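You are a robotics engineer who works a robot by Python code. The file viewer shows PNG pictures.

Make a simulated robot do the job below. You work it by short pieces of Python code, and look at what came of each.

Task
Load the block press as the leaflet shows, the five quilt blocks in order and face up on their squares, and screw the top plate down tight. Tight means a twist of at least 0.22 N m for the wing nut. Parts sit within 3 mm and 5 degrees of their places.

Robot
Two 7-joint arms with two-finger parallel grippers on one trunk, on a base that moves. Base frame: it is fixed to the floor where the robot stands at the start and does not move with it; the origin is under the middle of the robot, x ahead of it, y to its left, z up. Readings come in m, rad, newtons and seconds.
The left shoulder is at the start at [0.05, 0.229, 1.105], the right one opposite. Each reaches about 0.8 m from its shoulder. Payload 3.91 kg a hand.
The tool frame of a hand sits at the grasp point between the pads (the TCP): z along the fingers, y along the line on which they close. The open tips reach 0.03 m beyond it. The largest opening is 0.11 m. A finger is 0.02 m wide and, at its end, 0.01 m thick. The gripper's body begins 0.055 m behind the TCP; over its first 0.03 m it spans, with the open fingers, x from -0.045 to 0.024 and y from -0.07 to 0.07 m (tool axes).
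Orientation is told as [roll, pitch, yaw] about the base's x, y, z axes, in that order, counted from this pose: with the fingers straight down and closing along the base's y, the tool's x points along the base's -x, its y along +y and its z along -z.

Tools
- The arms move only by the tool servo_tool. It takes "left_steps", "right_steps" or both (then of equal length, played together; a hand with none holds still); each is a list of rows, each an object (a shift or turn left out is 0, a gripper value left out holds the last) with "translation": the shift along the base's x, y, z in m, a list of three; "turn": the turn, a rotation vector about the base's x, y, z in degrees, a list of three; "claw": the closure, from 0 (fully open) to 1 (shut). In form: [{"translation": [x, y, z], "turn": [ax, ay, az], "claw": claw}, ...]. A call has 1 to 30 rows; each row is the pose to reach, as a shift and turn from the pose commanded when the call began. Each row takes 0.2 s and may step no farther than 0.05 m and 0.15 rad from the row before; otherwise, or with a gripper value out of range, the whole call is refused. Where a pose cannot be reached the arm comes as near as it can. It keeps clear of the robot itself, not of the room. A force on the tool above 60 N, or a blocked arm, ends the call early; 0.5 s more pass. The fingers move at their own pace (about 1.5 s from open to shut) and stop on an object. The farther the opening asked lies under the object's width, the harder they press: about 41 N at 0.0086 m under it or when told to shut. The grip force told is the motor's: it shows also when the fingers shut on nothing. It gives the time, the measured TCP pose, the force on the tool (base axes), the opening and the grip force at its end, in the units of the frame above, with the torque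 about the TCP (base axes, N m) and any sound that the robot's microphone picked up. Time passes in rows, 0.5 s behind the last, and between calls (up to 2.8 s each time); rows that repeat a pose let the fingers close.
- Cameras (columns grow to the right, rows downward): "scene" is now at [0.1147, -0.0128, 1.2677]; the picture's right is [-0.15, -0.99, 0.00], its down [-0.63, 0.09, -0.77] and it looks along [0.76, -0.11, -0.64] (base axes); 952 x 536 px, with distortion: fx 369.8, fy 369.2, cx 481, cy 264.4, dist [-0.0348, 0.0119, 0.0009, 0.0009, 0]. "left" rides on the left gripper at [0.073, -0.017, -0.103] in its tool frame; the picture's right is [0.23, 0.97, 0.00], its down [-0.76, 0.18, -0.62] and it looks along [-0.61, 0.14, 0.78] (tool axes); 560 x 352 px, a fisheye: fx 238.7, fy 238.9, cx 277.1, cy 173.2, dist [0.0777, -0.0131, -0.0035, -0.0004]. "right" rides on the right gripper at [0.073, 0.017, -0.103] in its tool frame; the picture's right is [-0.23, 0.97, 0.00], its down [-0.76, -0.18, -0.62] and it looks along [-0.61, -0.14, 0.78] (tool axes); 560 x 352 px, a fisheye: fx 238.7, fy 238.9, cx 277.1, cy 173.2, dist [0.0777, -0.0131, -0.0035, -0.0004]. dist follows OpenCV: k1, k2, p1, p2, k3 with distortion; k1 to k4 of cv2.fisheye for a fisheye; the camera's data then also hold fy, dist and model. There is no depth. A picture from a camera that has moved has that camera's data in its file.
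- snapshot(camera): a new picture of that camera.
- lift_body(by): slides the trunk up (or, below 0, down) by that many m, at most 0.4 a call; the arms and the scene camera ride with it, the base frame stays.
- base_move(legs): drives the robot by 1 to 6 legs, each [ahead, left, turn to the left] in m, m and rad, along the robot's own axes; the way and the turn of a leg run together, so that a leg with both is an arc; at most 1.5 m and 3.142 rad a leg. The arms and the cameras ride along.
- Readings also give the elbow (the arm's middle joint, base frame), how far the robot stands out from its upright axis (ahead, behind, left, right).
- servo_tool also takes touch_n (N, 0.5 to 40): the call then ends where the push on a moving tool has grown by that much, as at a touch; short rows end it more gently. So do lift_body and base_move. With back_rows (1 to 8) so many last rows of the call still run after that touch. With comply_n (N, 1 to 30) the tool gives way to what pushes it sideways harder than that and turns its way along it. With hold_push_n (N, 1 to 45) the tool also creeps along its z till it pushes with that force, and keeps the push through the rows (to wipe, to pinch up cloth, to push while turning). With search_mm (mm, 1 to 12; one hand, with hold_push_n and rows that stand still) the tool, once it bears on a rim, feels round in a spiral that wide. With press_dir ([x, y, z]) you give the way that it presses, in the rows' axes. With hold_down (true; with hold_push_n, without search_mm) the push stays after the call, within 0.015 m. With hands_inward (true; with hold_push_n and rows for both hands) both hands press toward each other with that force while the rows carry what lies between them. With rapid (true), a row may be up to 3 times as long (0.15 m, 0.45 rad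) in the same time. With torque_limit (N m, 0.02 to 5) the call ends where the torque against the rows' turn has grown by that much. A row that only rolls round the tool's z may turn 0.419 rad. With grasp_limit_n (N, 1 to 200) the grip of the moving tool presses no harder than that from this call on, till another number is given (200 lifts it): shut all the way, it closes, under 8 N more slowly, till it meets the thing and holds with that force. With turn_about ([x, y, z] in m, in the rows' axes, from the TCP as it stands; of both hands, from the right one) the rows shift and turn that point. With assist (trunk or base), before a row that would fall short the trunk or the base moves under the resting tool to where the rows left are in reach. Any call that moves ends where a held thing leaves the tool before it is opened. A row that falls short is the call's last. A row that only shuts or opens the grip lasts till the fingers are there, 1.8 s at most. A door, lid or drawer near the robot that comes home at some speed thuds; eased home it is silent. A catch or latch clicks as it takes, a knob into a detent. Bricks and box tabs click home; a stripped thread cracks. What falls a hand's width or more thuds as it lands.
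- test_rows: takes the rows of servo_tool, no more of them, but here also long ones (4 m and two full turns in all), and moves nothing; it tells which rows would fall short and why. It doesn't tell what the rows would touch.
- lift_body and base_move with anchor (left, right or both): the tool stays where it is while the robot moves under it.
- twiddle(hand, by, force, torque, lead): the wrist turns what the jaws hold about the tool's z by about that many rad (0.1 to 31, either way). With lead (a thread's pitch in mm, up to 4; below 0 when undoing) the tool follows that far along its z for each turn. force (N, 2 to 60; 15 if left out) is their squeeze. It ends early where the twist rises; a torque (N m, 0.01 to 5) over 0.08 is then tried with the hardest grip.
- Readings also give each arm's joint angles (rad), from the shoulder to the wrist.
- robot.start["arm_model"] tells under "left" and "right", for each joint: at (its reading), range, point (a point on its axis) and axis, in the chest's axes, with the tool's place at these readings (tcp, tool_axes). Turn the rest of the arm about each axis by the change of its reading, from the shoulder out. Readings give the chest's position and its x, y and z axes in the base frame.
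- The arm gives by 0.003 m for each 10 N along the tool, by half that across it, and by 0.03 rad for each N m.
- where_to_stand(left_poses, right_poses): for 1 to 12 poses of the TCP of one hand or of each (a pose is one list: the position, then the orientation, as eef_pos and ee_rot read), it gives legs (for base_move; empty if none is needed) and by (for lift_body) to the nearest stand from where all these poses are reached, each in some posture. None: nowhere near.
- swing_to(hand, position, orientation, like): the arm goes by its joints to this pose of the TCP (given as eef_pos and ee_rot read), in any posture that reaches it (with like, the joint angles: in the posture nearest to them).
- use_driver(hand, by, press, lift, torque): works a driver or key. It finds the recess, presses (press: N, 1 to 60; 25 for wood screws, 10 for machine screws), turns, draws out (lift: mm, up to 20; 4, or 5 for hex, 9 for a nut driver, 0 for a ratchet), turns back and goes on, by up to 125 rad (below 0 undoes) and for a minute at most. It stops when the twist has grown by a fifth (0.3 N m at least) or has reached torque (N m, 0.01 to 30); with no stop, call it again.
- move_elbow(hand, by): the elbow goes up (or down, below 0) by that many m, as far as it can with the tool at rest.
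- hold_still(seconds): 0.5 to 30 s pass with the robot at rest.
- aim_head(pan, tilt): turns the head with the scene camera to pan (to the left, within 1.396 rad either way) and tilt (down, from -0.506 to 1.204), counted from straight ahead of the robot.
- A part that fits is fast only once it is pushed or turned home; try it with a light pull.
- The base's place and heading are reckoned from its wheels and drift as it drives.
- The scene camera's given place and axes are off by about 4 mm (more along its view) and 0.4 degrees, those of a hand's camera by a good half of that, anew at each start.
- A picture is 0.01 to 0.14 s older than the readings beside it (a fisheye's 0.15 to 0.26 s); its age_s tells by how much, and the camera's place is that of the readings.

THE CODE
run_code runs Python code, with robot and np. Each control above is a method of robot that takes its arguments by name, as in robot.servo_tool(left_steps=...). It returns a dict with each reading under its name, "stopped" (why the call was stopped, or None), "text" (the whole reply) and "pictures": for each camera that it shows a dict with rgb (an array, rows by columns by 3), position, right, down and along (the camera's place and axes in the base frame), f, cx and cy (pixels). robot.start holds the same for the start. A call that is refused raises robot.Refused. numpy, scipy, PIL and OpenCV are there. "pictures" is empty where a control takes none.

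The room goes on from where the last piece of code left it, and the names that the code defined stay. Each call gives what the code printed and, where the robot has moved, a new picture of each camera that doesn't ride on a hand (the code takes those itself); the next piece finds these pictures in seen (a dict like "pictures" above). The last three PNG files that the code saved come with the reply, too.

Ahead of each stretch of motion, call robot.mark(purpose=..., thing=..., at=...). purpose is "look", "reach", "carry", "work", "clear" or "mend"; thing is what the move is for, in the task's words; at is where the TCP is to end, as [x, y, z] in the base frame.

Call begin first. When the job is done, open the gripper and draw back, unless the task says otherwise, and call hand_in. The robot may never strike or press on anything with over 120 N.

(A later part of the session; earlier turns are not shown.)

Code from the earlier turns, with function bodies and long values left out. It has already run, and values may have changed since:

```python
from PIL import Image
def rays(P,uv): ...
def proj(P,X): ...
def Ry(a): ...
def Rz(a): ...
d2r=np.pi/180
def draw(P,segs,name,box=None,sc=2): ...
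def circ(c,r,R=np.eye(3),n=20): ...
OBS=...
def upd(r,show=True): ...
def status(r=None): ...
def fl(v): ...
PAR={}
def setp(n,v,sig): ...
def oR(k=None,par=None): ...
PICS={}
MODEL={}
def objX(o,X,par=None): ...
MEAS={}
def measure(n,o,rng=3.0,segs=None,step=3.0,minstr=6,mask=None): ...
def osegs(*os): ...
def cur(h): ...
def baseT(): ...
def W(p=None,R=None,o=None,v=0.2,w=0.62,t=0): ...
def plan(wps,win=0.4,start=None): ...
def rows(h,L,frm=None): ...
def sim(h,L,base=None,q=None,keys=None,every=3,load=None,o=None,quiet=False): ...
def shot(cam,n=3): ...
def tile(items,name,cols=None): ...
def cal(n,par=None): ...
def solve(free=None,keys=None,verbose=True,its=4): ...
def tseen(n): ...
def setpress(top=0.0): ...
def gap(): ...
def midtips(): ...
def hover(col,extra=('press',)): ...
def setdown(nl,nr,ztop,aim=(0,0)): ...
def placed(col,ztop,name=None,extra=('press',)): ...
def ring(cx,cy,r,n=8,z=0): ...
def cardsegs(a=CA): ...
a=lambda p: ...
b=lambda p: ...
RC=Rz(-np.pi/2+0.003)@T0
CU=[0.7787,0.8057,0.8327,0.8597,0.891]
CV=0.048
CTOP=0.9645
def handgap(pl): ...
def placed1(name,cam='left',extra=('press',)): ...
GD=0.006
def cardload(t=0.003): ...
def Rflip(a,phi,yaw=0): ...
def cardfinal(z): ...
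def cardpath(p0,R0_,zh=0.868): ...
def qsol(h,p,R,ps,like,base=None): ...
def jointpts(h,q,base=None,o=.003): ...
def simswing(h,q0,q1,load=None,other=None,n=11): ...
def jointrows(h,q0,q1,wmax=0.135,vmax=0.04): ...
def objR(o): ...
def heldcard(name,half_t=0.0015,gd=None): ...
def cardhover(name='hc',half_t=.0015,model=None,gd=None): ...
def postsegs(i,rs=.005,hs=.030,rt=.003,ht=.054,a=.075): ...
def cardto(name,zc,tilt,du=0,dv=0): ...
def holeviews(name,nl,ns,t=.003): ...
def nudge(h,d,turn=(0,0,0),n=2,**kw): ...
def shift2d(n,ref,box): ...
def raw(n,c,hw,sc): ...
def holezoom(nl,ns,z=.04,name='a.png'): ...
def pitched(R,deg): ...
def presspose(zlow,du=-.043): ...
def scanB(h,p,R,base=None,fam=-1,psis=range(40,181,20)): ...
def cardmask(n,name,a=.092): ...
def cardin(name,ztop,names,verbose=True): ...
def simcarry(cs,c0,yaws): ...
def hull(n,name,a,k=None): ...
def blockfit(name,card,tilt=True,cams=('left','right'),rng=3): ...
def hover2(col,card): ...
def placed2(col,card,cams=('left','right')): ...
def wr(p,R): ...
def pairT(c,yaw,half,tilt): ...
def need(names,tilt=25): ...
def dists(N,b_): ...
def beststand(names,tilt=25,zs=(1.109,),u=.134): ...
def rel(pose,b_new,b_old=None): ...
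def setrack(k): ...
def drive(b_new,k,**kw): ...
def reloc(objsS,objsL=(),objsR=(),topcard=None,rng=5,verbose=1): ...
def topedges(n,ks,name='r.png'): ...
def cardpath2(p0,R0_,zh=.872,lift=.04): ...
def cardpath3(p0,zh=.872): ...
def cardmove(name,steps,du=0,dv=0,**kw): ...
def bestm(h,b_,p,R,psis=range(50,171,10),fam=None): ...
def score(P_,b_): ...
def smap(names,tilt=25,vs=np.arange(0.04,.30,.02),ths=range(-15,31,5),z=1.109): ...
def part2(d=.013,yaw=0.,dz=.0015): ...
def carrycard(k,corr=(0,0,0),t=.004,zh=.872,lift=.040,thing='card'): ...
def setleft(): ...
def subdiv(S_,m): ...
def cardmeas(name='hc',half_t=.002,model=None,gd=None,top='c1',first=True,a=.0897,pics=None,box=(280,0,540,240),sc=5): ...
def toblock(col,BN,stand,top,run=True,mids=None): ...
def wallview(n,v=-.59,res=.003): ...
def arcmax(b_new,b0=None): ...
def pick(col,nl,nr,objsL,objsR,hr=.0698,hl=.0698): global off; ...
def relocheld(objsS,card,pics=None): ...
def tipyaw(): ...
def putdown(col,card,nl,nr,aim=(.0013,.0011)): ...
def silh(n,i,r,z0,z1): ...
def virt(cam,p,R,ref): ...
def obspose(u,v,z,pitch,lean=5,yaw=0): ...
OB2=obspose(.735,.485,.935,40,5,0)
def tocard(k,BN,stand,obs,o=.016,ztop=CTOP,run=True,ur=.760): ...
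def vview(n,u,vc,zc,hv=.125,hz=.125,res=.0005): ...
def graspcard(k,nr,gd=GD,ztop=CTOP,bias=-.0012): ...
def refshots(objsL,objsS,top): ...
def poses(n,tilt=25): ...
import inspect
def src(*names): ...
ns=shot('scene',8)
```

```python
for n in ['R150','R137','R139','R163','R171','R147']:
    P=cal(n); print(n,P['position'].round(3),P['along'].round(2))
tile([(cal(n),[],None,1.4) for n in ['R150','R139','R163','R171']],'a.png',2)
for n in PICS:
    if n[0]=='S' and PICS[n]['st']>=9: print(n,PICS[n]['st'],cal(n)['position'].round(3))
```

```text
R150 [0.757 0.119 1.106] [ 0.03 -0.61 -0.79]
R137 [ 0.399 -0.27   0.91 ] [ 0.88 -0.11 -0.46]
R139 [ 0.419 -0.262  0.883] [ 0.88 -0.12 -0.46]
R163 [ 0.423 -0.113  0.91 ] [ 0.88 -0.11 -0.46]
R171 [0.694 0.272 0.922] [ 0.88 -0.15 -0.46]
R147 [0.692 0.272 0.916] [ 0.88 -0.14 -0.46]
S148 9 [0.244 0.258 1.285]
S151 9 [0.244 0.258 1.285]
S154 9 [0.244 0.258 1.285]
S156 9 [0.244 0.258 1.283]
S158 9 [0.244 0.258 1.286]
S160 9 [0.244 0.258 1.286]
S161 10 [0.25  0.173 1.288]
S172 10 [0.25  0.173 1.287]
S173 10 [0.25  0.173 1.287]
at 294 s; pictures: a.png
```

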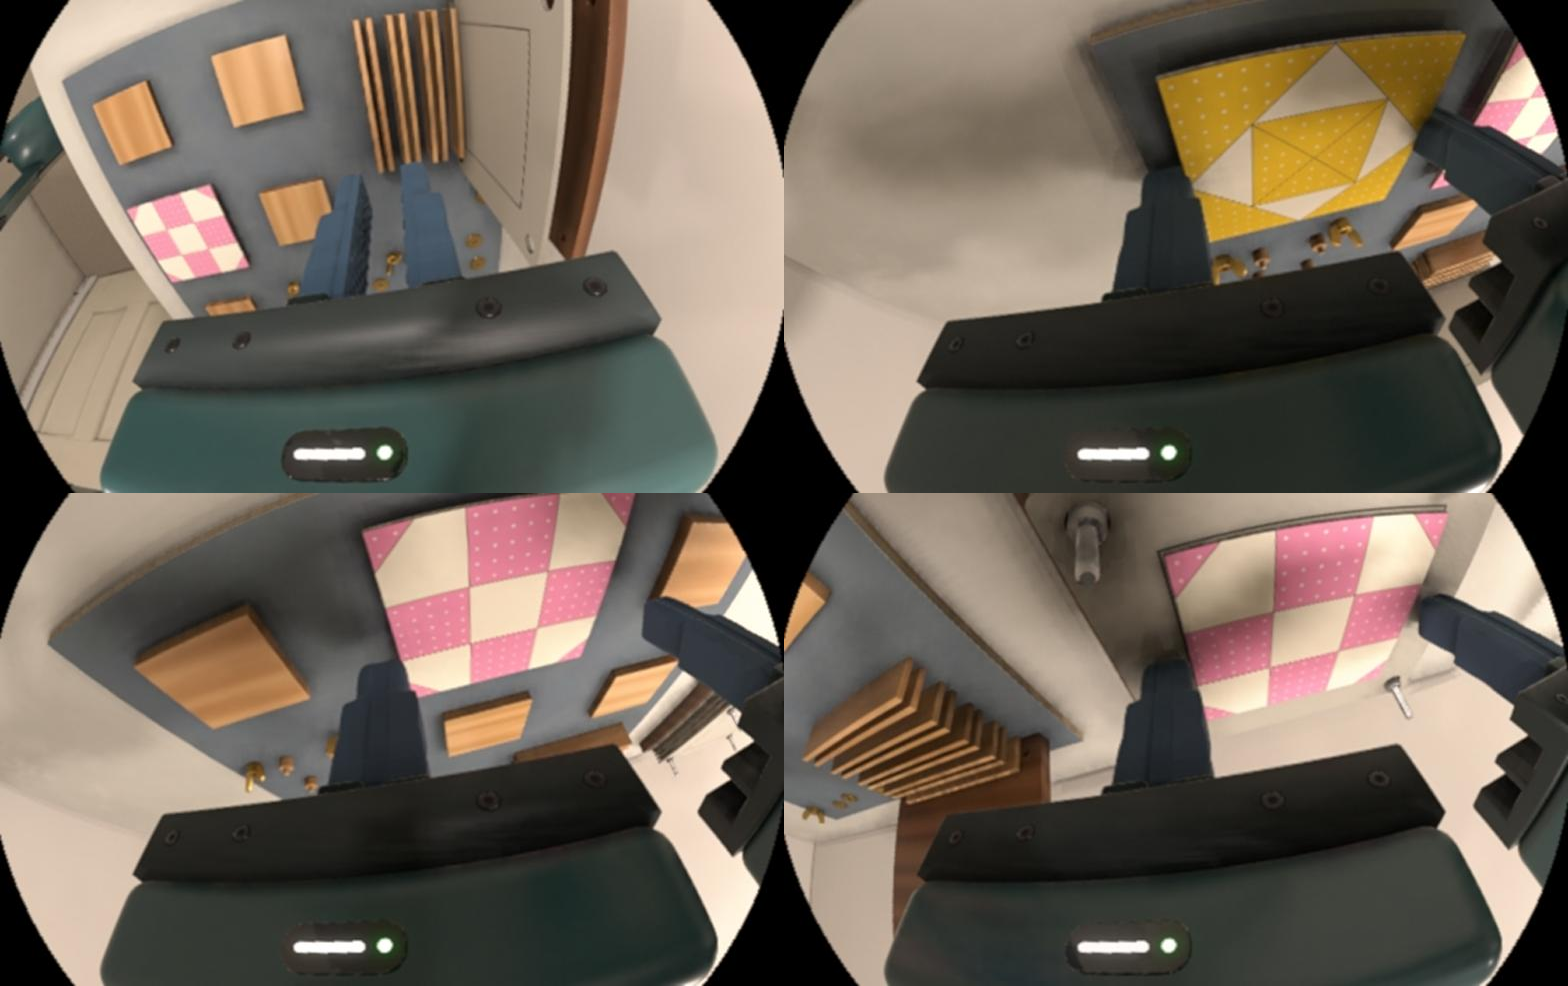

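```python
print(baseT(), OB2[0])
for b in [(0.133,0.20,37),(0.133,0.22,38),(0.133,0.24,40),(0.133,0.22,42),(0.133,0.24,36)]:
    BN=(b[0],b[1],b[2]*d2r,1.124)
    a=bestm('right',BN,np.array([.891,CV,CTOP+GD]),RC); a2=bestm('right',BN,np.array([.891,CV,CTOP+GD+.04]),RC)
    c=bestm('right',BN,*cardfinal(.86)); c2=bestm('right',BN,*cardfinal(.842)); l=bestm('left',BN,*OB2)
    print(b,'arc %.4f'%arcmax(BN),*['(m %.2f d %.3f psi %s)'%x[:3] for x in (a,a2,c,c2,l)])
BN=(0.133,0.21,37*d2r,1.124)
tocard(4,BN,11,OB2,o=.026,run=False)
```

```text
(np.float64(0.13554092424794043), np.float64(0.17710742900628132), np.float64(0.11334517068913398), np.float64(1.1242)) [0.735 0.485 0.935]
(0.133, 0.2, 37) arc 0.1360 (m 0.44 d 0.581 psi 80) (m 0.38 d 0.585 psi 80) (m 0.66 d 0.447 psi 150) (m 0.68 d 0.458 psi 150) (m 0.25 d 0.586 psi 90)
(0.133, 0.22, 38) arc 0.1373 (m 0.45 d 0.579 psi 80) (m 0.38 d 0.583 psi 80) (m 0.68 d 0.432 psi 150) (m 0.70 d 0.443 psi 150) (m 0.20 d 0.587 psi 90)
(0.133, 0.24, 40) arc 0.1388 (m 0.45 d 0.576 psi 80) (m 0.38 d 0.580 psi 80) (m 0.71 d 0.413 psi 150) (m 0.72 d 0.425 psi 150) (m 0.10 d 0.593 psi 90)
(0.133, 0.22, 42) arc 0.1376 (m 0.45 d 0.570 psi 80) (m 0.39 d 0.574 psi 80) (m 0.67 d 0.419 psi 150) (m 0.69 d 0.430 psi 150) (m 0.03 d 0.602 psi 90)
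(0.133, 0.24, 36) arc 0.1383 (m 0.44 d 0.585 psi 80) (m 0.37 d 0.589 psi 80) (m 0.72 d 0.426 psi 150) (m 0.73 d 0.437 psi 150) (m 0.24 d 0.577 psi 90)
right 14 rows; margin 0.30 dmax 0.588 {'leaf': (0.356, 0), 'rack': (0.103, 13), 'wall': (0.17, 0), 'rwall': (0.392, 13), 'table': (0.051, 0), 'press': (0.01, 0), 'post0': (0.045, 0), 'post1': (0.113, 0), 'post2': (0.142, 1), 'post3': (0.062, 0), 'rails': (0.126, 2)}
left 14 rows; margin 0.71 dmax 0.573 {'leaf': (0.093, 8), 'rack': (0.231, 0), 'wall': (0.139, 0), 'rwall': (0.936, 0), 'table': (0.049, 0), 'press': (0.009, 0), 'post0': (0.115, 0), 'post1': (0.046, 0), 'post2': (0.061, 0), 'post3': (0.145, 0), 'rails': (0.258, 0)}
0.039 (np.float64(0.6215216923259681), np.float64(0.42877067505396405), 70)
every row is in reach
at 294 s; pictures: scene
```

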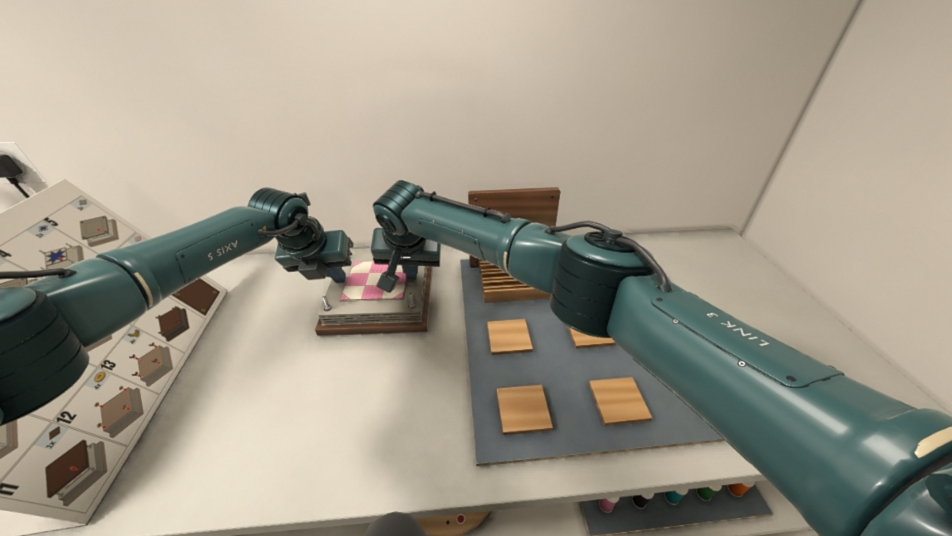

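```python
BN=(0.133,0.20,37*d2r,1.124)
ok=tocard(4,BN,11,OB2,o=.026)
print(ok)
ns_=reloc(['pink_in','riser'],['pink_in','rim'],['riser'],'c4')
```

```text
right 14 rows; margin 0.30 dmax 0.588 {'leaf': (0.356, 0), 'rack': (0.103, 13), 'wall': (0.17, 0), 'rwall': (0.392, 13), 'table': (0.051, 0), 'press': (0.01, 0), 'post0': (0.045, 0), 'post1': (0.113, 0), 'post2': (0.142, 1), 'post3': (0.062, 0), 'rails': (0.126, 2)}
left 14 rows; margin 0.71 dmax 0.573 {'leaf': (0.093, 8), 'rack': (0.231, 0), 'wall': (0.139, 0), 'rwall': (0.936, 0), 'table': (0.049, 0), 'press': (0.009, 0), 'post0': (0.115, 0), 'post1': (0.046, 0), 'post2': (0.061, 0), 'post3': (0.145, 0), 'rails': (0.258, 0)}
0.039 (np.float64(0.6176177351274252), np.float64(0.4286726343016271), 70)
every row is in reach
leg [0.0073 0.0229 0.5348]
t 301.6 stopped: None base [0.1569, 0.1839, 0.53] chest z 1.1313
  left [0.7865 0.3937 0.935 ] [  6.2  39.8 177.6] F [-0.6, 0.8, -0.9] T [-0.01, 0.03, -0.01] open 0.0 grip 31.8 
     q [1.447, -0.15, -1.511, 0.717, -1.82, 0.834, 0.304] psi 97
  right [ 0.7608 -0.0423  1.0057] [  7.9  -0.7 -92. ] F [-0.1, 0.2, 0.1] T [0.04, 0.02, -0.01] open 0.0262 grip 0.0 
     q [1.056, 1.456, -0.805, 1.728, 1.443, -1.742, 2.354] psi 102
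  >> stops so far: 2
base T [0.1335 0.2009 0.6485 1.1313]
True
st11 [-0.0016 -0.0023  0.0008] +- [0.0006 0.0012 0.0016]
e_S174 [-0.0001 -0.0002  0.0002  0.0002  0.      0.0008] +- [0.0006 0.0006 0.0006 0.0011]
e_L175 [ 0.0004  0.0002 -0.0006  0.0003 -0.0005 -0.0017] +- [0.0007 0.0007 0.0005 0.0017]
e_R176 [-0.0002  0.0002 -0.      0.0004  0.0004  0.    ] +- [0.0007 0.0007 0.0006 0.0018]
{}
base T [0.1335 0.1988 0.6445 1.1313]
at 302 s; pictures: scene, a.png, l.png, r.png
```

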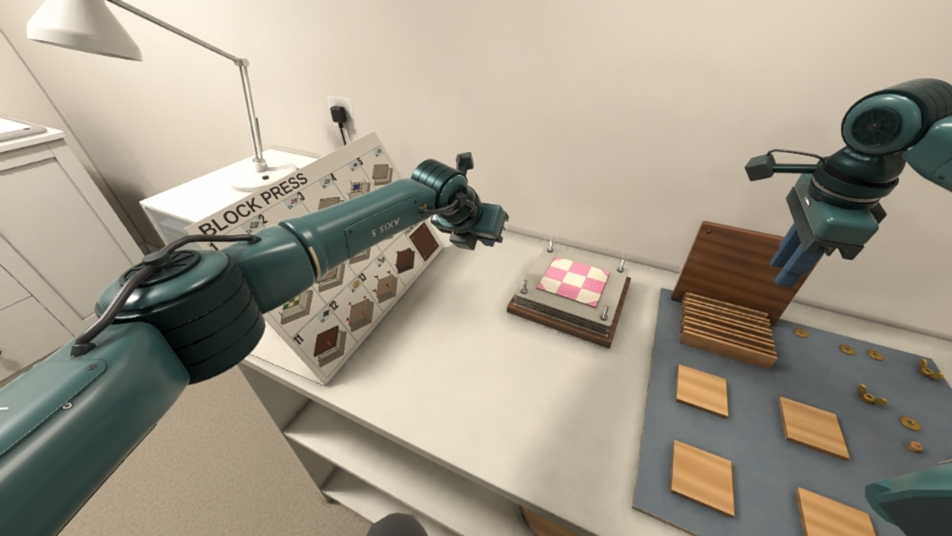

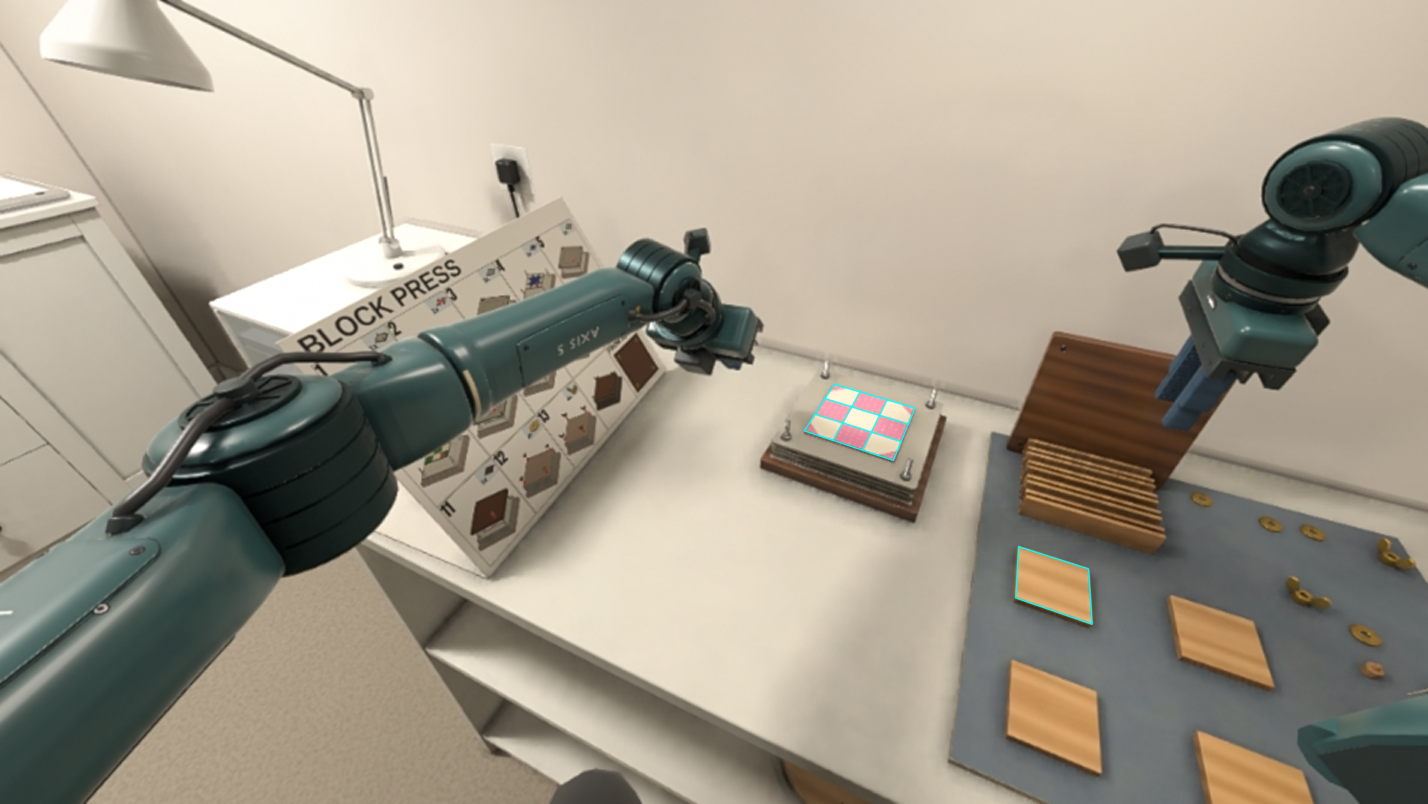

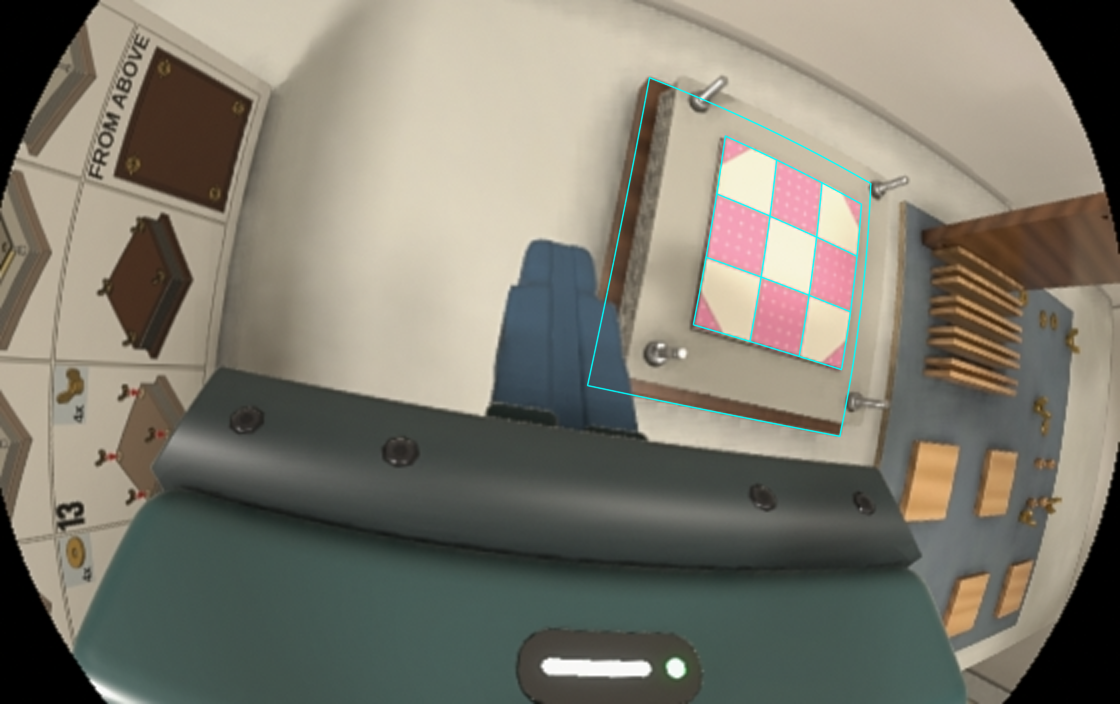

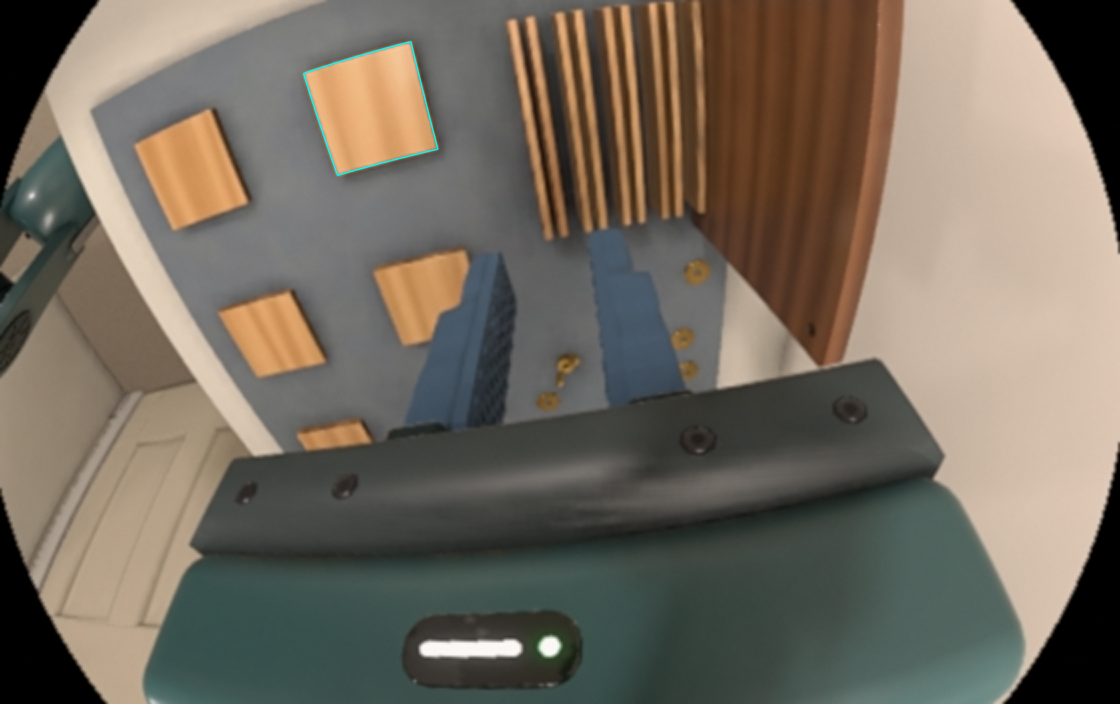

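```python
ns,nl,nr=ns_
def plr(t,a=.0897):
    m=a-.008
    return dict(ft=((0,-m,a),(0,m,a),'e'),bt=((t,-m,a),(t,m,a),'e'),fr=((0,-a,-.06),(0,-a,m),'e'),fl=((0,a,-.06),(0,a,m),'e'),bl=((t,a,-.06),(t,a,m),'e'))
setp('plr',[.885,CV,CTOP-.0897,0,1,0,0],[.004,.004,.003,.02,.003,.03,.005])
for t in (.010,.012,.014):
    M=plr(t); MODEL['plr']=list(M.values())
    for it in range(4):
        rg=(4,3,2,1.5)[it]
        measure(nr,'plr',rg,segs=subdiv([M['ft'],M['bt'],M['fr']],3),mask=PICS[nr]['mask'],minstr=3)
        measure(ns,'plr',rg,segs=subdiv([M['bt'],M['fr'],M['bl']],2),mask=PICS[ns]['mask'],minstr=5)
        measure(nl,'plr',rg,segs=subdiv([M['bl'],M['fl'],M['fr']],2),mask=PICS[nl]['mask'],minstr=4)
        solve(['plr'],verbose=2 if it==3 else 0)
H=[]
for sy in (1,-1):
    for sz in (1,-1): H+=[tuple(objX('plr',[a,b])) for a,b in circ([0,sy*.075,sz*.075],.0035,Ry(np.pi/2),12)]
M=plr(.012); MODEL['plr']=list(M.values())
draw(cal(nr),osegs('plr')+H,'r.png',(330,0,470,200),6); draw(cal(ns),osegs('plr')+H,'a.png',(660,205,830,335),7)
Image.fromarray(np.hstack([raw(nr,proj(cal(nr),objX('plr',[0,-.075,.075]))[0],14,20),raw(ns,proj(cal(ns),objX('plr',[0,.075,.075]))[0],14,20)])).save('b.png')
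```

```text
plr [ 0.8856  0.0478  0.8769 -0.0098  0.9956 -0.0291 -0.0072] +- [0.0002 0.0002 0.0003 0.0017]
{'R176/plr': (75, 0.4), 'S174/plr': (43, 0.18), 'L175/plr': (42, 0.39)}
plr [ 0.8852  0.0476  0.8748 -0.0059  0.9943 -0.0194 -0.0075] +- [0.0002 0.0002 0.0003 0.0017]
{'R176/plr': (80, 0.19), 'S174/plr': (44, 0.2), 'L175/plr': (42, 0.3)}
plr [ 0.8846  0.0476  0.8754 -0.0021  0.9923 -0.0177 -0.005 ] +- [0.0002 0.0002 0.0003 0.0018]
{'R176/plr': (60, 0.13), 'S174/plr': (44, 0.19), 'L175/plr': (42, 0.6)}
at 302 s; pictures: r.png, a.png, b.png
```

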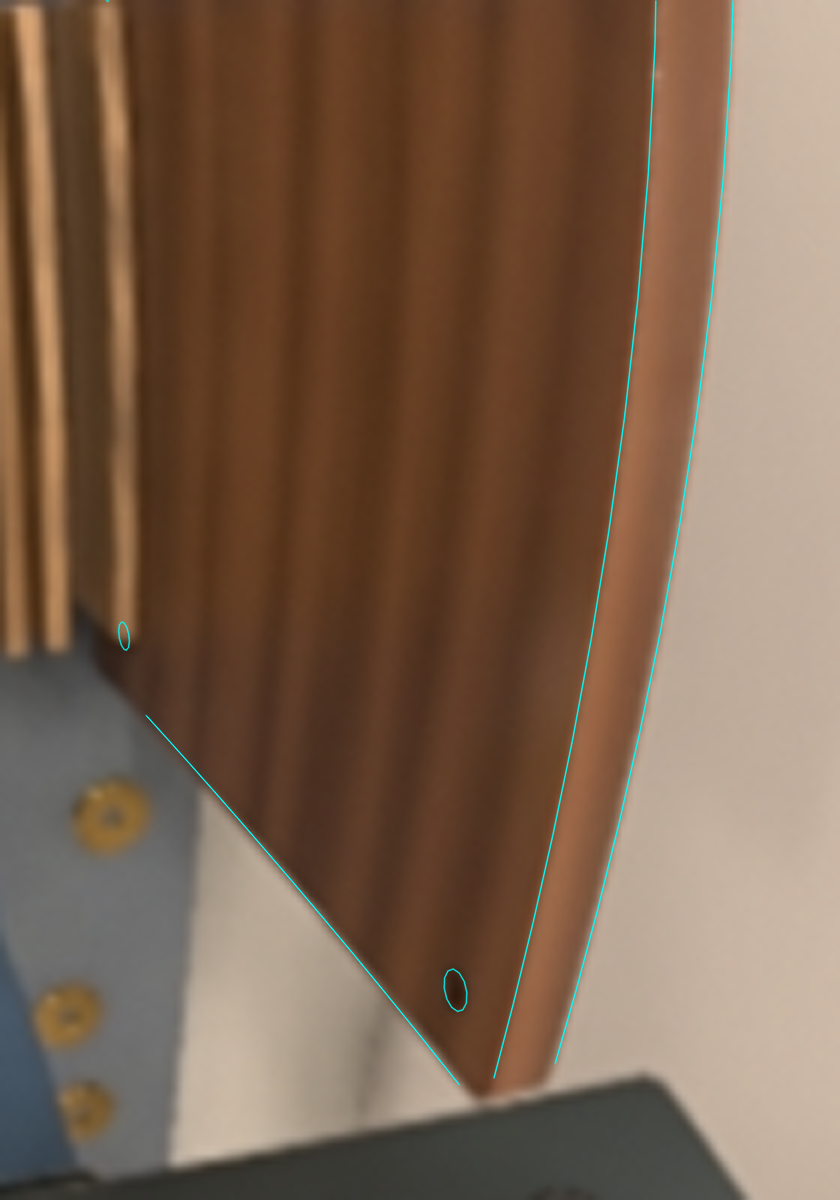

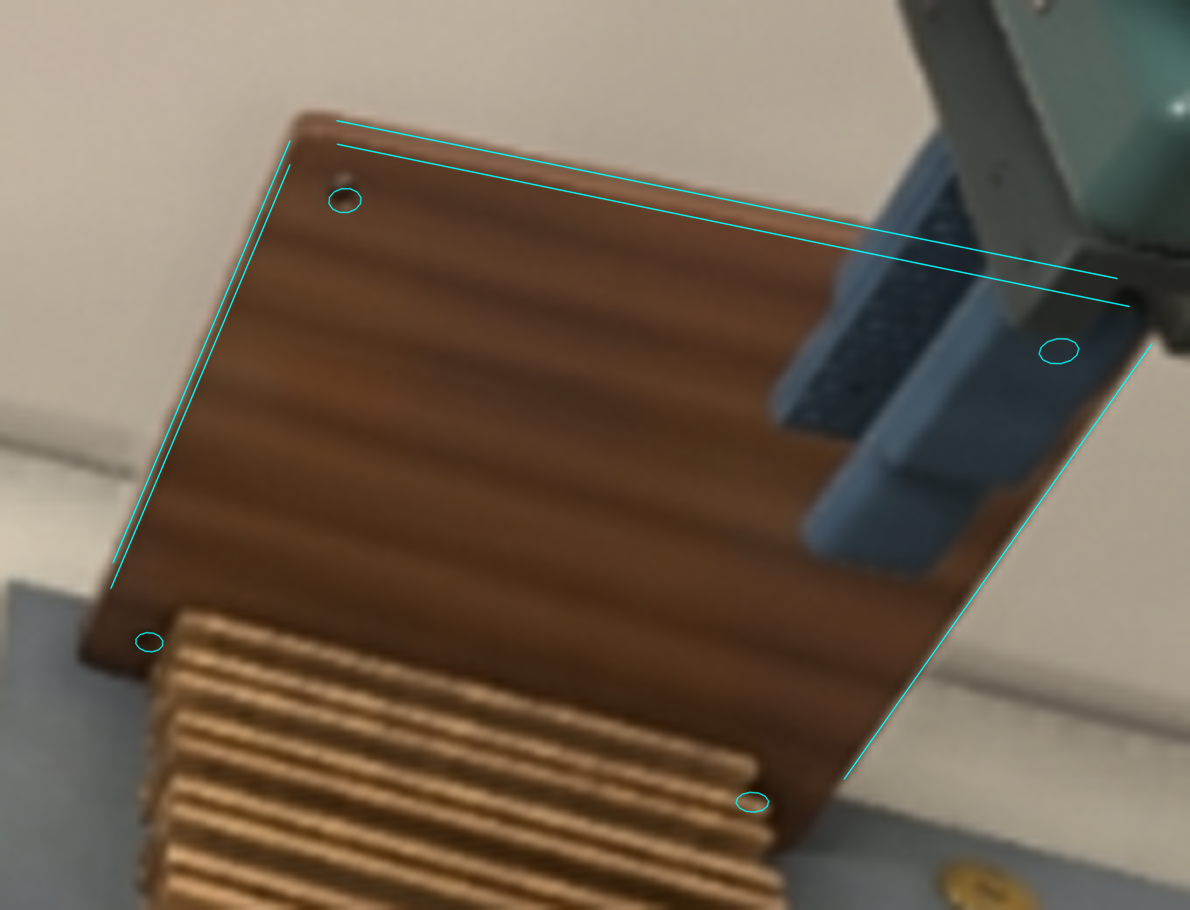

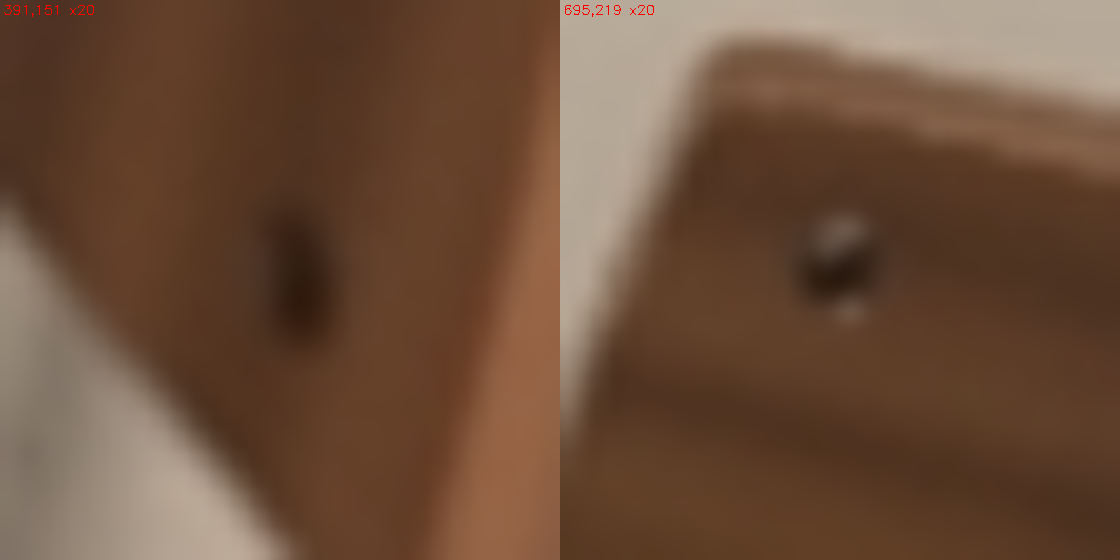

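```python
for k in [k for k in MEAS if k[1]=='plr']: del MEAS[k]
CU[4]=.8900
D=tseen(nr)[0]-cur('right')[0]; print('D',D)
r=graspcard(4,nr,bias=-.0010)
status()
nr2=shot('right',3); draw(cal(nr2),[],'r.png',(150,0,450,260),4)
```

```text
D [-0.0012  0.0005 -0.0003]
right 11 rows; margin 0.15 dmax 0.583 {'leaf': (0.576, 10), 'rack': (0.004, 10), 'wall': (0.043, 10), 'rwall': (0.366, 0), 'table': (0.154, 10), 'press': (0.199, 10), 'post0': (0.23, 0), 'post1': (0.361, 0), 'post2': (0.33, 10), 'post3': (0.203, 10), 'rails': (0.122, 10)}
[0.8901 0.0465 0.9711] [-0.6, 0.7, -0.2]
t 304.0 stopped: None base [0.157, 0.1839, 0.53] chest z 1.1313
  left [0.7867 0.3939 0.9347] [  6.2  39.8 177.7] F [0.2, 0.6, 1.3] T [0.03, 0.02, -0.01] open 0.0 grip 31.3 
     q [1.447, -0.15, -1.511, 0.719, -1.82, 0.834, 0.304] psi 97
  right [ 0.891  -0.0544  0.9711] [  0.1   0.  -96.5] F [-0.6, 0.7, -0.2] T [0.03, 0.01, 0.0] open 0.0262 grip 0.0 
     q [1.33, 0.956, -0.857, 0.771, 1.093, -1.815, 1.915] psi 120
  >> right joints allow a turn about the tool's z of: [1.047, -4.887]
  >> stops so far: 2
at 304 s; pictures: scene, r.png
```

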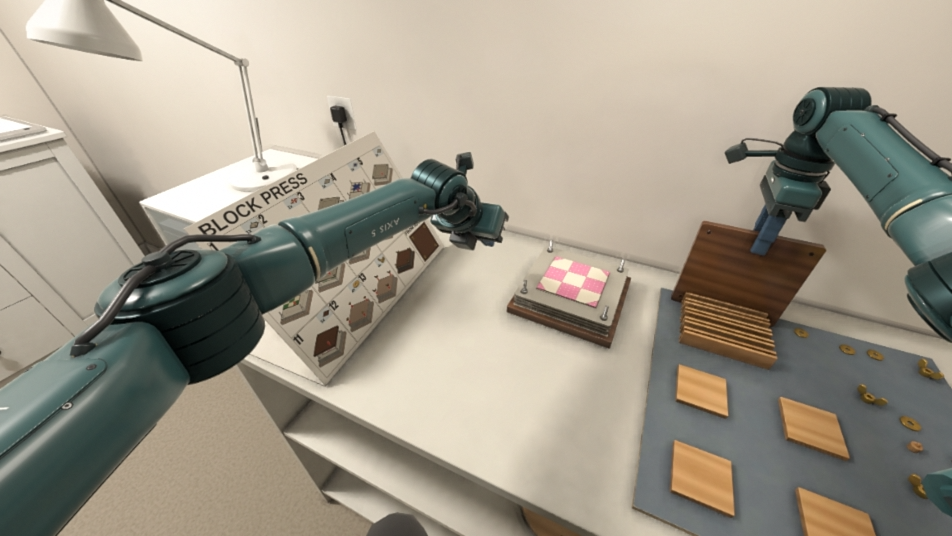

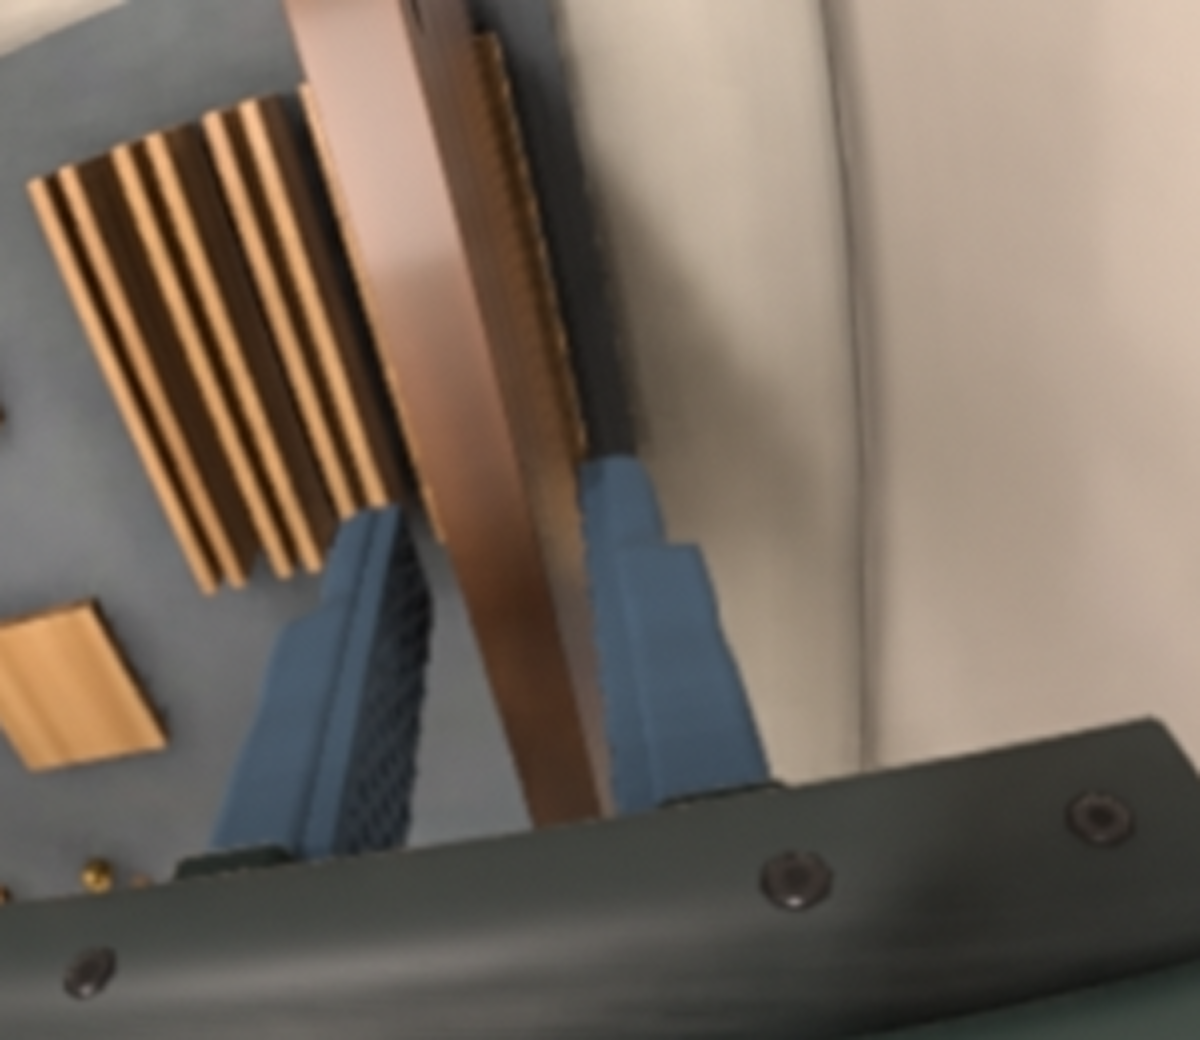

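```python
def intool(n,uv,z):
    P=cal(n); pt,Rt=tseen(n); d=rays(P,uv)@Rt; c=Rt.T@(P['position']-pt); return c+d*((z-c[2])/d[:,2])[:,None]
im=PICS[nr2]['rgb']
pts=np.array([[295,20],[408,20],[365,300],[478,300],[470,620],[562,620],[525,800],[598,800]])/4+[150,0]-.375
print(intool(nr2,pts,.0066).round(4))
print(tseen(nr2)[0])
```

```text
[[ 0.0779 -0.0033  0.0066]
 [ 0.0746  0.0078  0.0066]
 [ 0.0467 -0.0049  0.0066]
 [ 0.0436  0.0074  0.0066]
 [ 0.0017 -0.0041  0.0066]
 [-0.0011  0.008   0.0066]
 [-0.0335 -0.0042  0.0066]
 [-0.0361  0.0071  0.0066]]
[0.8893 0.0482 0.9709]
at 304 s; pictures: none, as the robot has not moved
```

```python
M=oR().T; tr=fl(M@np.array([.0017,0,0]))
r=upd(robot.servo_tool(right_steps=[{'translation':tr},{'translation':tr,'claw':1.0}]+[{'translation':tr}]*2))
setleft()
nl0,ns0=refshots(['pink_in','rim'],['pink_in','riser'],'c4')
pc=plan({'right':cardpath3(cur('right')[0]+[0,0,.04],.878)}); print(len(pc['right']))
OBS['rack']=(np.array([.89,CV,.79]),np.eye(3),np.array([.005,.005,.001]))
setpress(.031)
q=sim('right',pc['right'],load=cardload(.012),o=.012)
```

```text
t 305.3 stopped: None base [0.157, 0.1839, 0.53] chest z 1.1313
  left [0.7867 0.3938 0.9348] [  6.2  39.8 177.6] F [-0.3, -0.5, -0.5] T [-0.03, -0.01, 0.0] open 0.0 grip 31.0 
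     q [1.447, -0.15, -1.511, 0.719, -1.82, 0.834, 0.304] psi 97
  right [ 0.8924 -0.0541  0.9716] [ -0.1   0.  -96.5] F [-0.1, -0.2, -0.4] T [0.02, 0.03, -0.02] open 0.012 grip 40.8 
     q [1.333, 0.951, -0.859, 0.761, 1.089, -1.815, 1.911] psi 120
  >> left_mean force: [-0.33, -0.31, -0.05]
  >> right_mean force: [-0.27, -0.3, -0.21]
  >> right joints allow a turn about the tool's z of: [1.047, -4.887]
  >> stops so far: 2
e_L179 [ 0.0002  0.0001 -0.0001 -0.0002 -0.0006 -0.0018] +- [0.0005 0.0005 0.0005 0.0017]
e_S178 [-0.0001 -0.0002  0.0002  0.0001  0.0001  0.0008] +- [0.0005 0.0006 0.0005 0.0008]
{}
31
   0 [0.884 0.049 0.978] [ 1.3   0.99 -0.82  0.86  1.1  -1.83  1.95] psi 120 d 0.571 dq 0.10
   3 [0.804 0.075 1.03 ] [ 1.22  1.25 -0.84  1.52  1.29 -1.86  2.19] psi 111 d 0.469 dq 0.22
   6 [0.703 0.122 1.036] [ 1.13  1.34 -0.8   2.1   1.23 -1.86  2.31] psi 105 d 0.337 dq 0.16
   9 [0.608 0.169 1.039] [ 1.54  1.23 -1.26  2.5   1.15 -1.94  2.45] psi 96 d 0.230 dq 0.32
   12 [0.602 0.202 1.028] [ 1.99  0.98 -1.89  2.51  1.05 -1.91  2.41] psi 78 d 0.228 dq 0.16
   15 [0.603 0.233 1.017] [ 2.1   0.69 -2.18  2.47  0.95 -1.89  2.31] psi 63 d 0.240 dq 0.08
   18 [0.608 0.265 1.003] [ 2.1   0.44 -2.37  2.4   0.83 -1.89  2.14] psi 51 d 0.260 dq 0.08
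   21 [0.638 0.29  0.969] [ 1.98  0.3  -2.48  2.19  0.75 -1.91  1.82] psi 45 d 0.315 dq 0.14
   24 [0.67  0.315 0.933] [ 1.8   0.25 -2.51  1.96  0.58 -1.95  1.39] psi 45 d 0.373 dq 0.14
   27 [0.71  0.326 0.889] [ 1.61  0.29 -2.48  1.72  0.36 -1.91  1.04] psi 48 d 0.429 dq 0.08
   30 [0.719 0.327 0.878] [ 1.55  0.32 -2.44  1.66  0.28 -1.9   0.94] psi 51 d 0.442 dq 0.00
right 31 rows; margin -0.01 dmax 0.571 {'leaf': (0.232, 29), 'rack': (-0.002, 0), 'wall': (0.05, 0), 'rwall': (0.387, 5), 'table': (0.004, 0), 'press': (0.017, 14), 'post0': (0.019, 17), 'post1': (0.021, 29), 'post2': (0.021, 29), 'post3': (0.021, 29), 'rails': (-0.015, 0), 'lhand': (0.008, 24), 'lfing': (0.045, 27)}
at 305 s; pictures: scene
```

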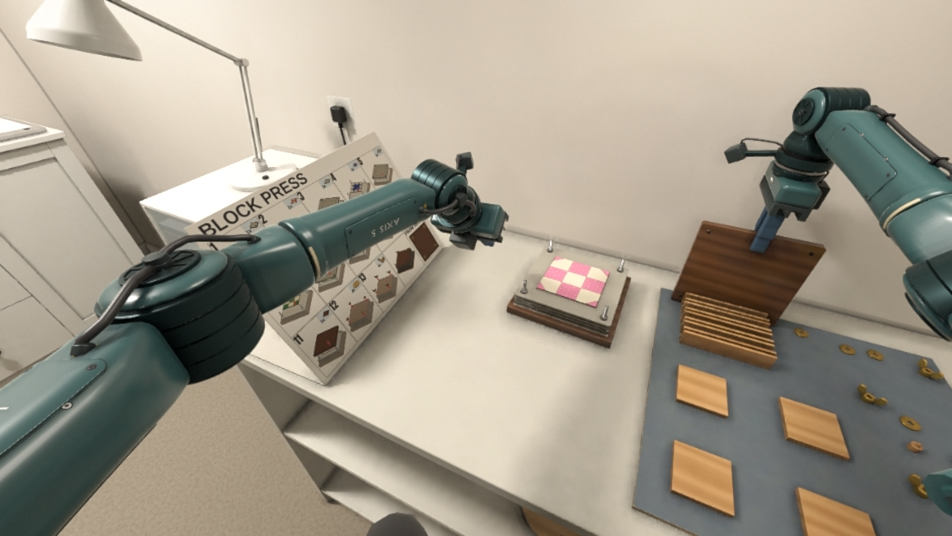

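```python
def platepath(p0,zh):
    pf,Rf=cardfinal(zh); y=PAR['press'][3]; w=.70
    return [W([p0[0]-.06,p0[1]+.02,p0[2]+.02],Rflip(8,-80),v=.17,w=w),W([0.70,0.16,1.045],Rflip(37,-38),w=w),W([0.675,0.25,1.005],Rflip(68,28),w=w),W(pf+[-.022,-.018,.045],Rflip(87,78,y),w=w),W(pf,Rf,v=.10,w=w),W(t=.25)]
p1=cur('right')[0]+[0,0,.04]
pc=plan({'right':platepath(p1,.874)},start={'right':(p1,cur('right')[1])}); print(len(pc['right']))
q=sim('right',pc['right'],load=cardload(.012),o=.012)
for i,(p,R,o) in enumerate(pc['right']):
    if i%2==0:
        m=bestm('right',baseT(),p,R,psis=range(30,181,10)); print(i,'m %.2f d %.3f psi %s'%m[:3],m[3].round(2))
print(robot.test_rows(right_steps=rows('right',[(p1,cur('right')[1],None)]+pc['right'][:29]))['text'])
```

```text
30
   0 [0.883 0.05  1.014] [ 1.42  0.99 -0.9   0.84  1.12 -1.88  1.94] psi 120 d 0.573 dq 0.08
   3 [0.81  0.082 1.034] [ 1.24  1.23 -0.86  1.53  1.24 -1.84  2.1 ] psi 111 d 0.467 dq 0.19
   6 [0.748 0.126 1.04 ] [ 1.22  1.3  -0.9   1.97  1.15 -1.79  2.1 ] psi 105 d 0.372 dq 0.13
   9 [0.699 0.166 1.042] [ 1.14  1.22 -0.87  2.24  0.93 -1.88  1.99] psi 105 d 0.301 dq 0.08
   12 [0.69  0.196 1.029] [ 1.41  1.13 -1.31  2.29  0.73 -1.91  1.82] psi 96 d 0.288 dq 0.14
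   15 [0.682 0.225 1.016] [ 1.59  1.02 -1.67  2.31  0.54 -1.91  1.65] psi 87 d 0.283 dq 0.11
   18 [0.677 0.255 0.997] [ 1.68  0.87 -1.95  2.28  0.37 -1.92  1.46] psi 78 d 0.292 dq 0.08
   21 [0.687 0.282 0.959] [ 1.79  0.57 -2.31  2.1   0.42 -1.93  1.41] psi 60 d 0.339 dq 0.10
   24 [0.698 0.308 0.919] [ 1.72  0.35 -2.49  1.89  0.42 -1.93  1.22] psi 48 d 0.391 dq 0.07
   27 [0.718 0.326 0.876] [ 1.54  0.32 -2.44  1.66  0.28 -1.9   0.95] psi 51 d 0.441 dq 0.06
   29 [0.719 0.327 0.874] [ 1.54  0.32 -2.44  1.65  0.27 -1.9   0.94] psi 51 d 0.444 dq 0.00
right 30 rows; margin 0.08 dmax 0.573 {'leaf': (0.23, 28), 'rack': (0.034, 0), 'wall': (0.051, 0), 'rwall': (0.398, 6), 'table': (0.032, 29), 'press': (0.021, 29), 'post0': (0.017, 28), 'post1': (0.017, 28), 'post2': (0.017, 28), 'post3': (0.017, 28), 'rails': (0.008, 0), 'lhand': (0.03, 23), 'lfing': (0.049, 26)}
0 m 0.41 d 0.573 psi 80 [ 1.94  1.02 -1.99  0.84  1.77 -1.6   1.97]
2 m 0.45 d 0.502 psi 70 [-0.7   2.04  0.59  1.35  1.85 -1.39  2.09]
4 m 0.55 d 0.435 psi 70 [-0.48  2.02  0.44  1.69  1.68 -1.31  2.16]
6 m 0.55 d 0.372 psi 70 [-0.39  2.01  0.41  1.97  1.48 -1.29  2.23]
8 m 0.33 d 0.316 psi 60 [-0.29  2.16  0.29  2.19  1.35 -1.17  2.31]
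10 m 0.25 d 0.296 psi 60 [-0.47  2.18  0.46  2.26  1.18 -1.3   2.28]
12 m 0.22 d 0.288 psi 60 [-0.67  2.23  0.61  2.29  1.02 -1.45  2.19]
14 m 0.20 d 0.284 psi 60 [-0.85  2.3   0.72  2.31  0.87 -1.58  2.07]
16 m 0.20 d 0.282 psi 70 [ 1.98  0.88 -2.17  2.31  0.63 -1.79  1.8 ]
18 m 0.23 d 0.292 psi 160 [ 0.31  0.25 -0.36  2.28 -0.65 -1.71  0.14]
20 m 0.35 d 0.322 psi 160 [ 0.26  0.24 -0.43  2.16 -0.81 -1.58  0.02]
22 m 0.48 d 0.356 psi 160 [ 0.23  0.24 -0.49  2.03 -0.95 -1.45 -0.09]
24 m 0.62 d 0.391 psi 160 [ 0.21  0.22 -0.52  1.89 -1.09 -1.34 -0.18]
26 m 0.63 d 0.429 psi 150 [ 0.3   0.31 -0.66  1.72 -1.08 -1.38 -0.14]
28 m 0.65 d 0.444 psi 150 [ 0.31  0.3  -0.67  1.65 -1.12 -1.35 -0.14]
every row is in reach
at 305 s; pictures: scene
```

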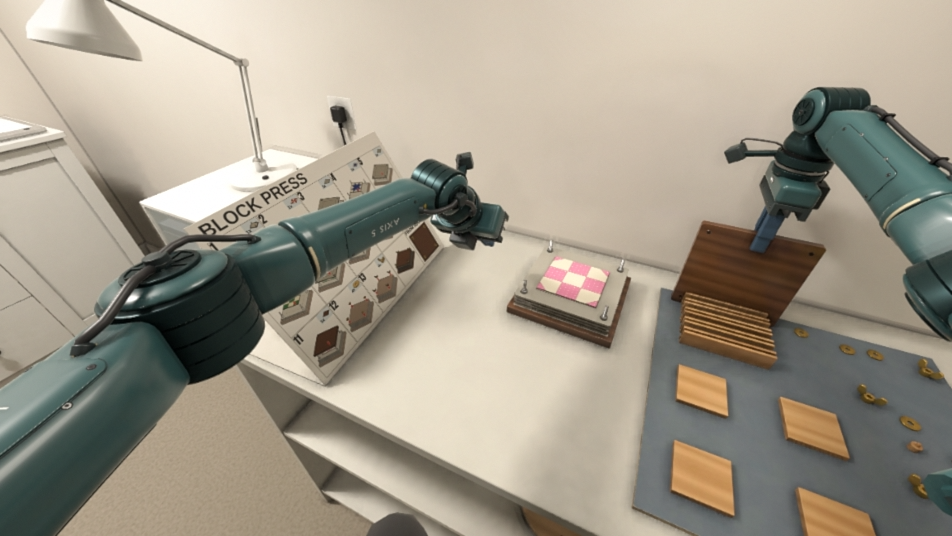

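```python
def platepath(p0,zh):
    pf,Rf=cardfinal(zh); y=PAR['press'][3]; w=.72
    return [W([p0[0]-.06,p0[1]+.02,p0[2]+.02],Rflip(9,-95,15*d2r),v=.17,w=w),W([0.70,0.15,1.045],Rflip(38,-62,24*d2r),w=w),W([0.67,0.225,1.0],Rflip(68,22,16*d2r),w=w),W(pf+[-.022,-.025,.045],Rflip(87,78,y+.04),w=w),W(pf,Rf,v=.10,w=w),W(t=.25)]
pc=plan({'right':platepath(p1,.874)},start={'right':(p1,cur('right')[1])}); print(len(pc['right']))
q=sim('right',pc['right'],load=cardload(.012),o=.012)
print(robot.test_rows(right_steps=rows('right',[(p1,cur('right')[1],None)]+pc['right'][:29]))['text'])
```

```text
32
   0 [0.883 0.05  1.014] [ 1.41  0.99 -0.9   0.85  1.13 -1.88  1.94] psi 120 d 0.573 dq 0.09
   3 [0.811 0.08  1.034] [ 1.19  1.27 -0.8   1.54  1.3  -1.77  2.09] psi 111 d 0.465 dq 0.20
   6 [0.748 0.12  1.04 ] [ 1.12  1.44 -0.82  2.    1.28 -1.54  2.08] psi 102 d 0.363 dq 0.14
   9 [0.699 0.155 1.042] [ 0.9   1.48 -0.65  2.29  1.1  -1.45  2.  ] psi 99 d 0.289 dq 0.08
   12 [0.689 0.177 1.029] [ 1.    1.37 -0.85  2.39  0.8  -1.56  1.78] psi 99 d 0.262 dq 0.10
   15 [0.681 0.198 1.016] [ 0.96  1.27 -0.96  2.45  0.48 -1.63  1.51] psi 99 d 0.245 dq 0.11
   18 [0.672 0.22  1.003] [ 0.88  1.21 -1.06  2.47  0.17 -1.62  1.2 ] psi 99 d 0.238 dq 0.10
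   21 [0.679 0.25  0.974] [ 0.98  1.02 -1.33  2.33 -0.09 -1.76  0.9 ] psi 99 d 0.277 dq 0.10
   24 [0.69  0.282 0.94 ] [ 1.    0.82 -1.49  2.1  -0.31 -1.87  0.61] psi 99 d 0.339 dq 0.09
   27 [0.706 0.312 0.901] [ 0.96  0.66 -1.56  1.82 -0.46 -1.87  0.37] psi 99 d 0.407 dq 0.10
   30 [0.719 0.327 0.874] [ 0.93  0.58 -1.57  1.65 -0.5  -1.83  0.3 ] psi 99 d 0.444 dq 0.02
   31 [0.719 0.327 0.874] [ 0.93  0.58 -1.57  1.65 -0.5  -1.83  0.3 ] psi 99 d 0.444 dq 0.00
right 32 rows; margin 0.04 dmax 0.573 {'leaf': (0.23, 30), 'rack': (0.034, 0), 'wall': (0.051, 0), 'rwall': (0.352, 8), 'table': (0.032, 31), 'press': (0.008, 14), 'post0': (0.004, 10), 'post1': (0.017, 30), 'post2': (0.017, 30), 'post3': (0.017, 30), 'rails': (0.008, 0), 'lhand': (0.034, 25), 'lfing': (0.051, 28)}
every row is in reach
at 305 s; pictures: scene
```

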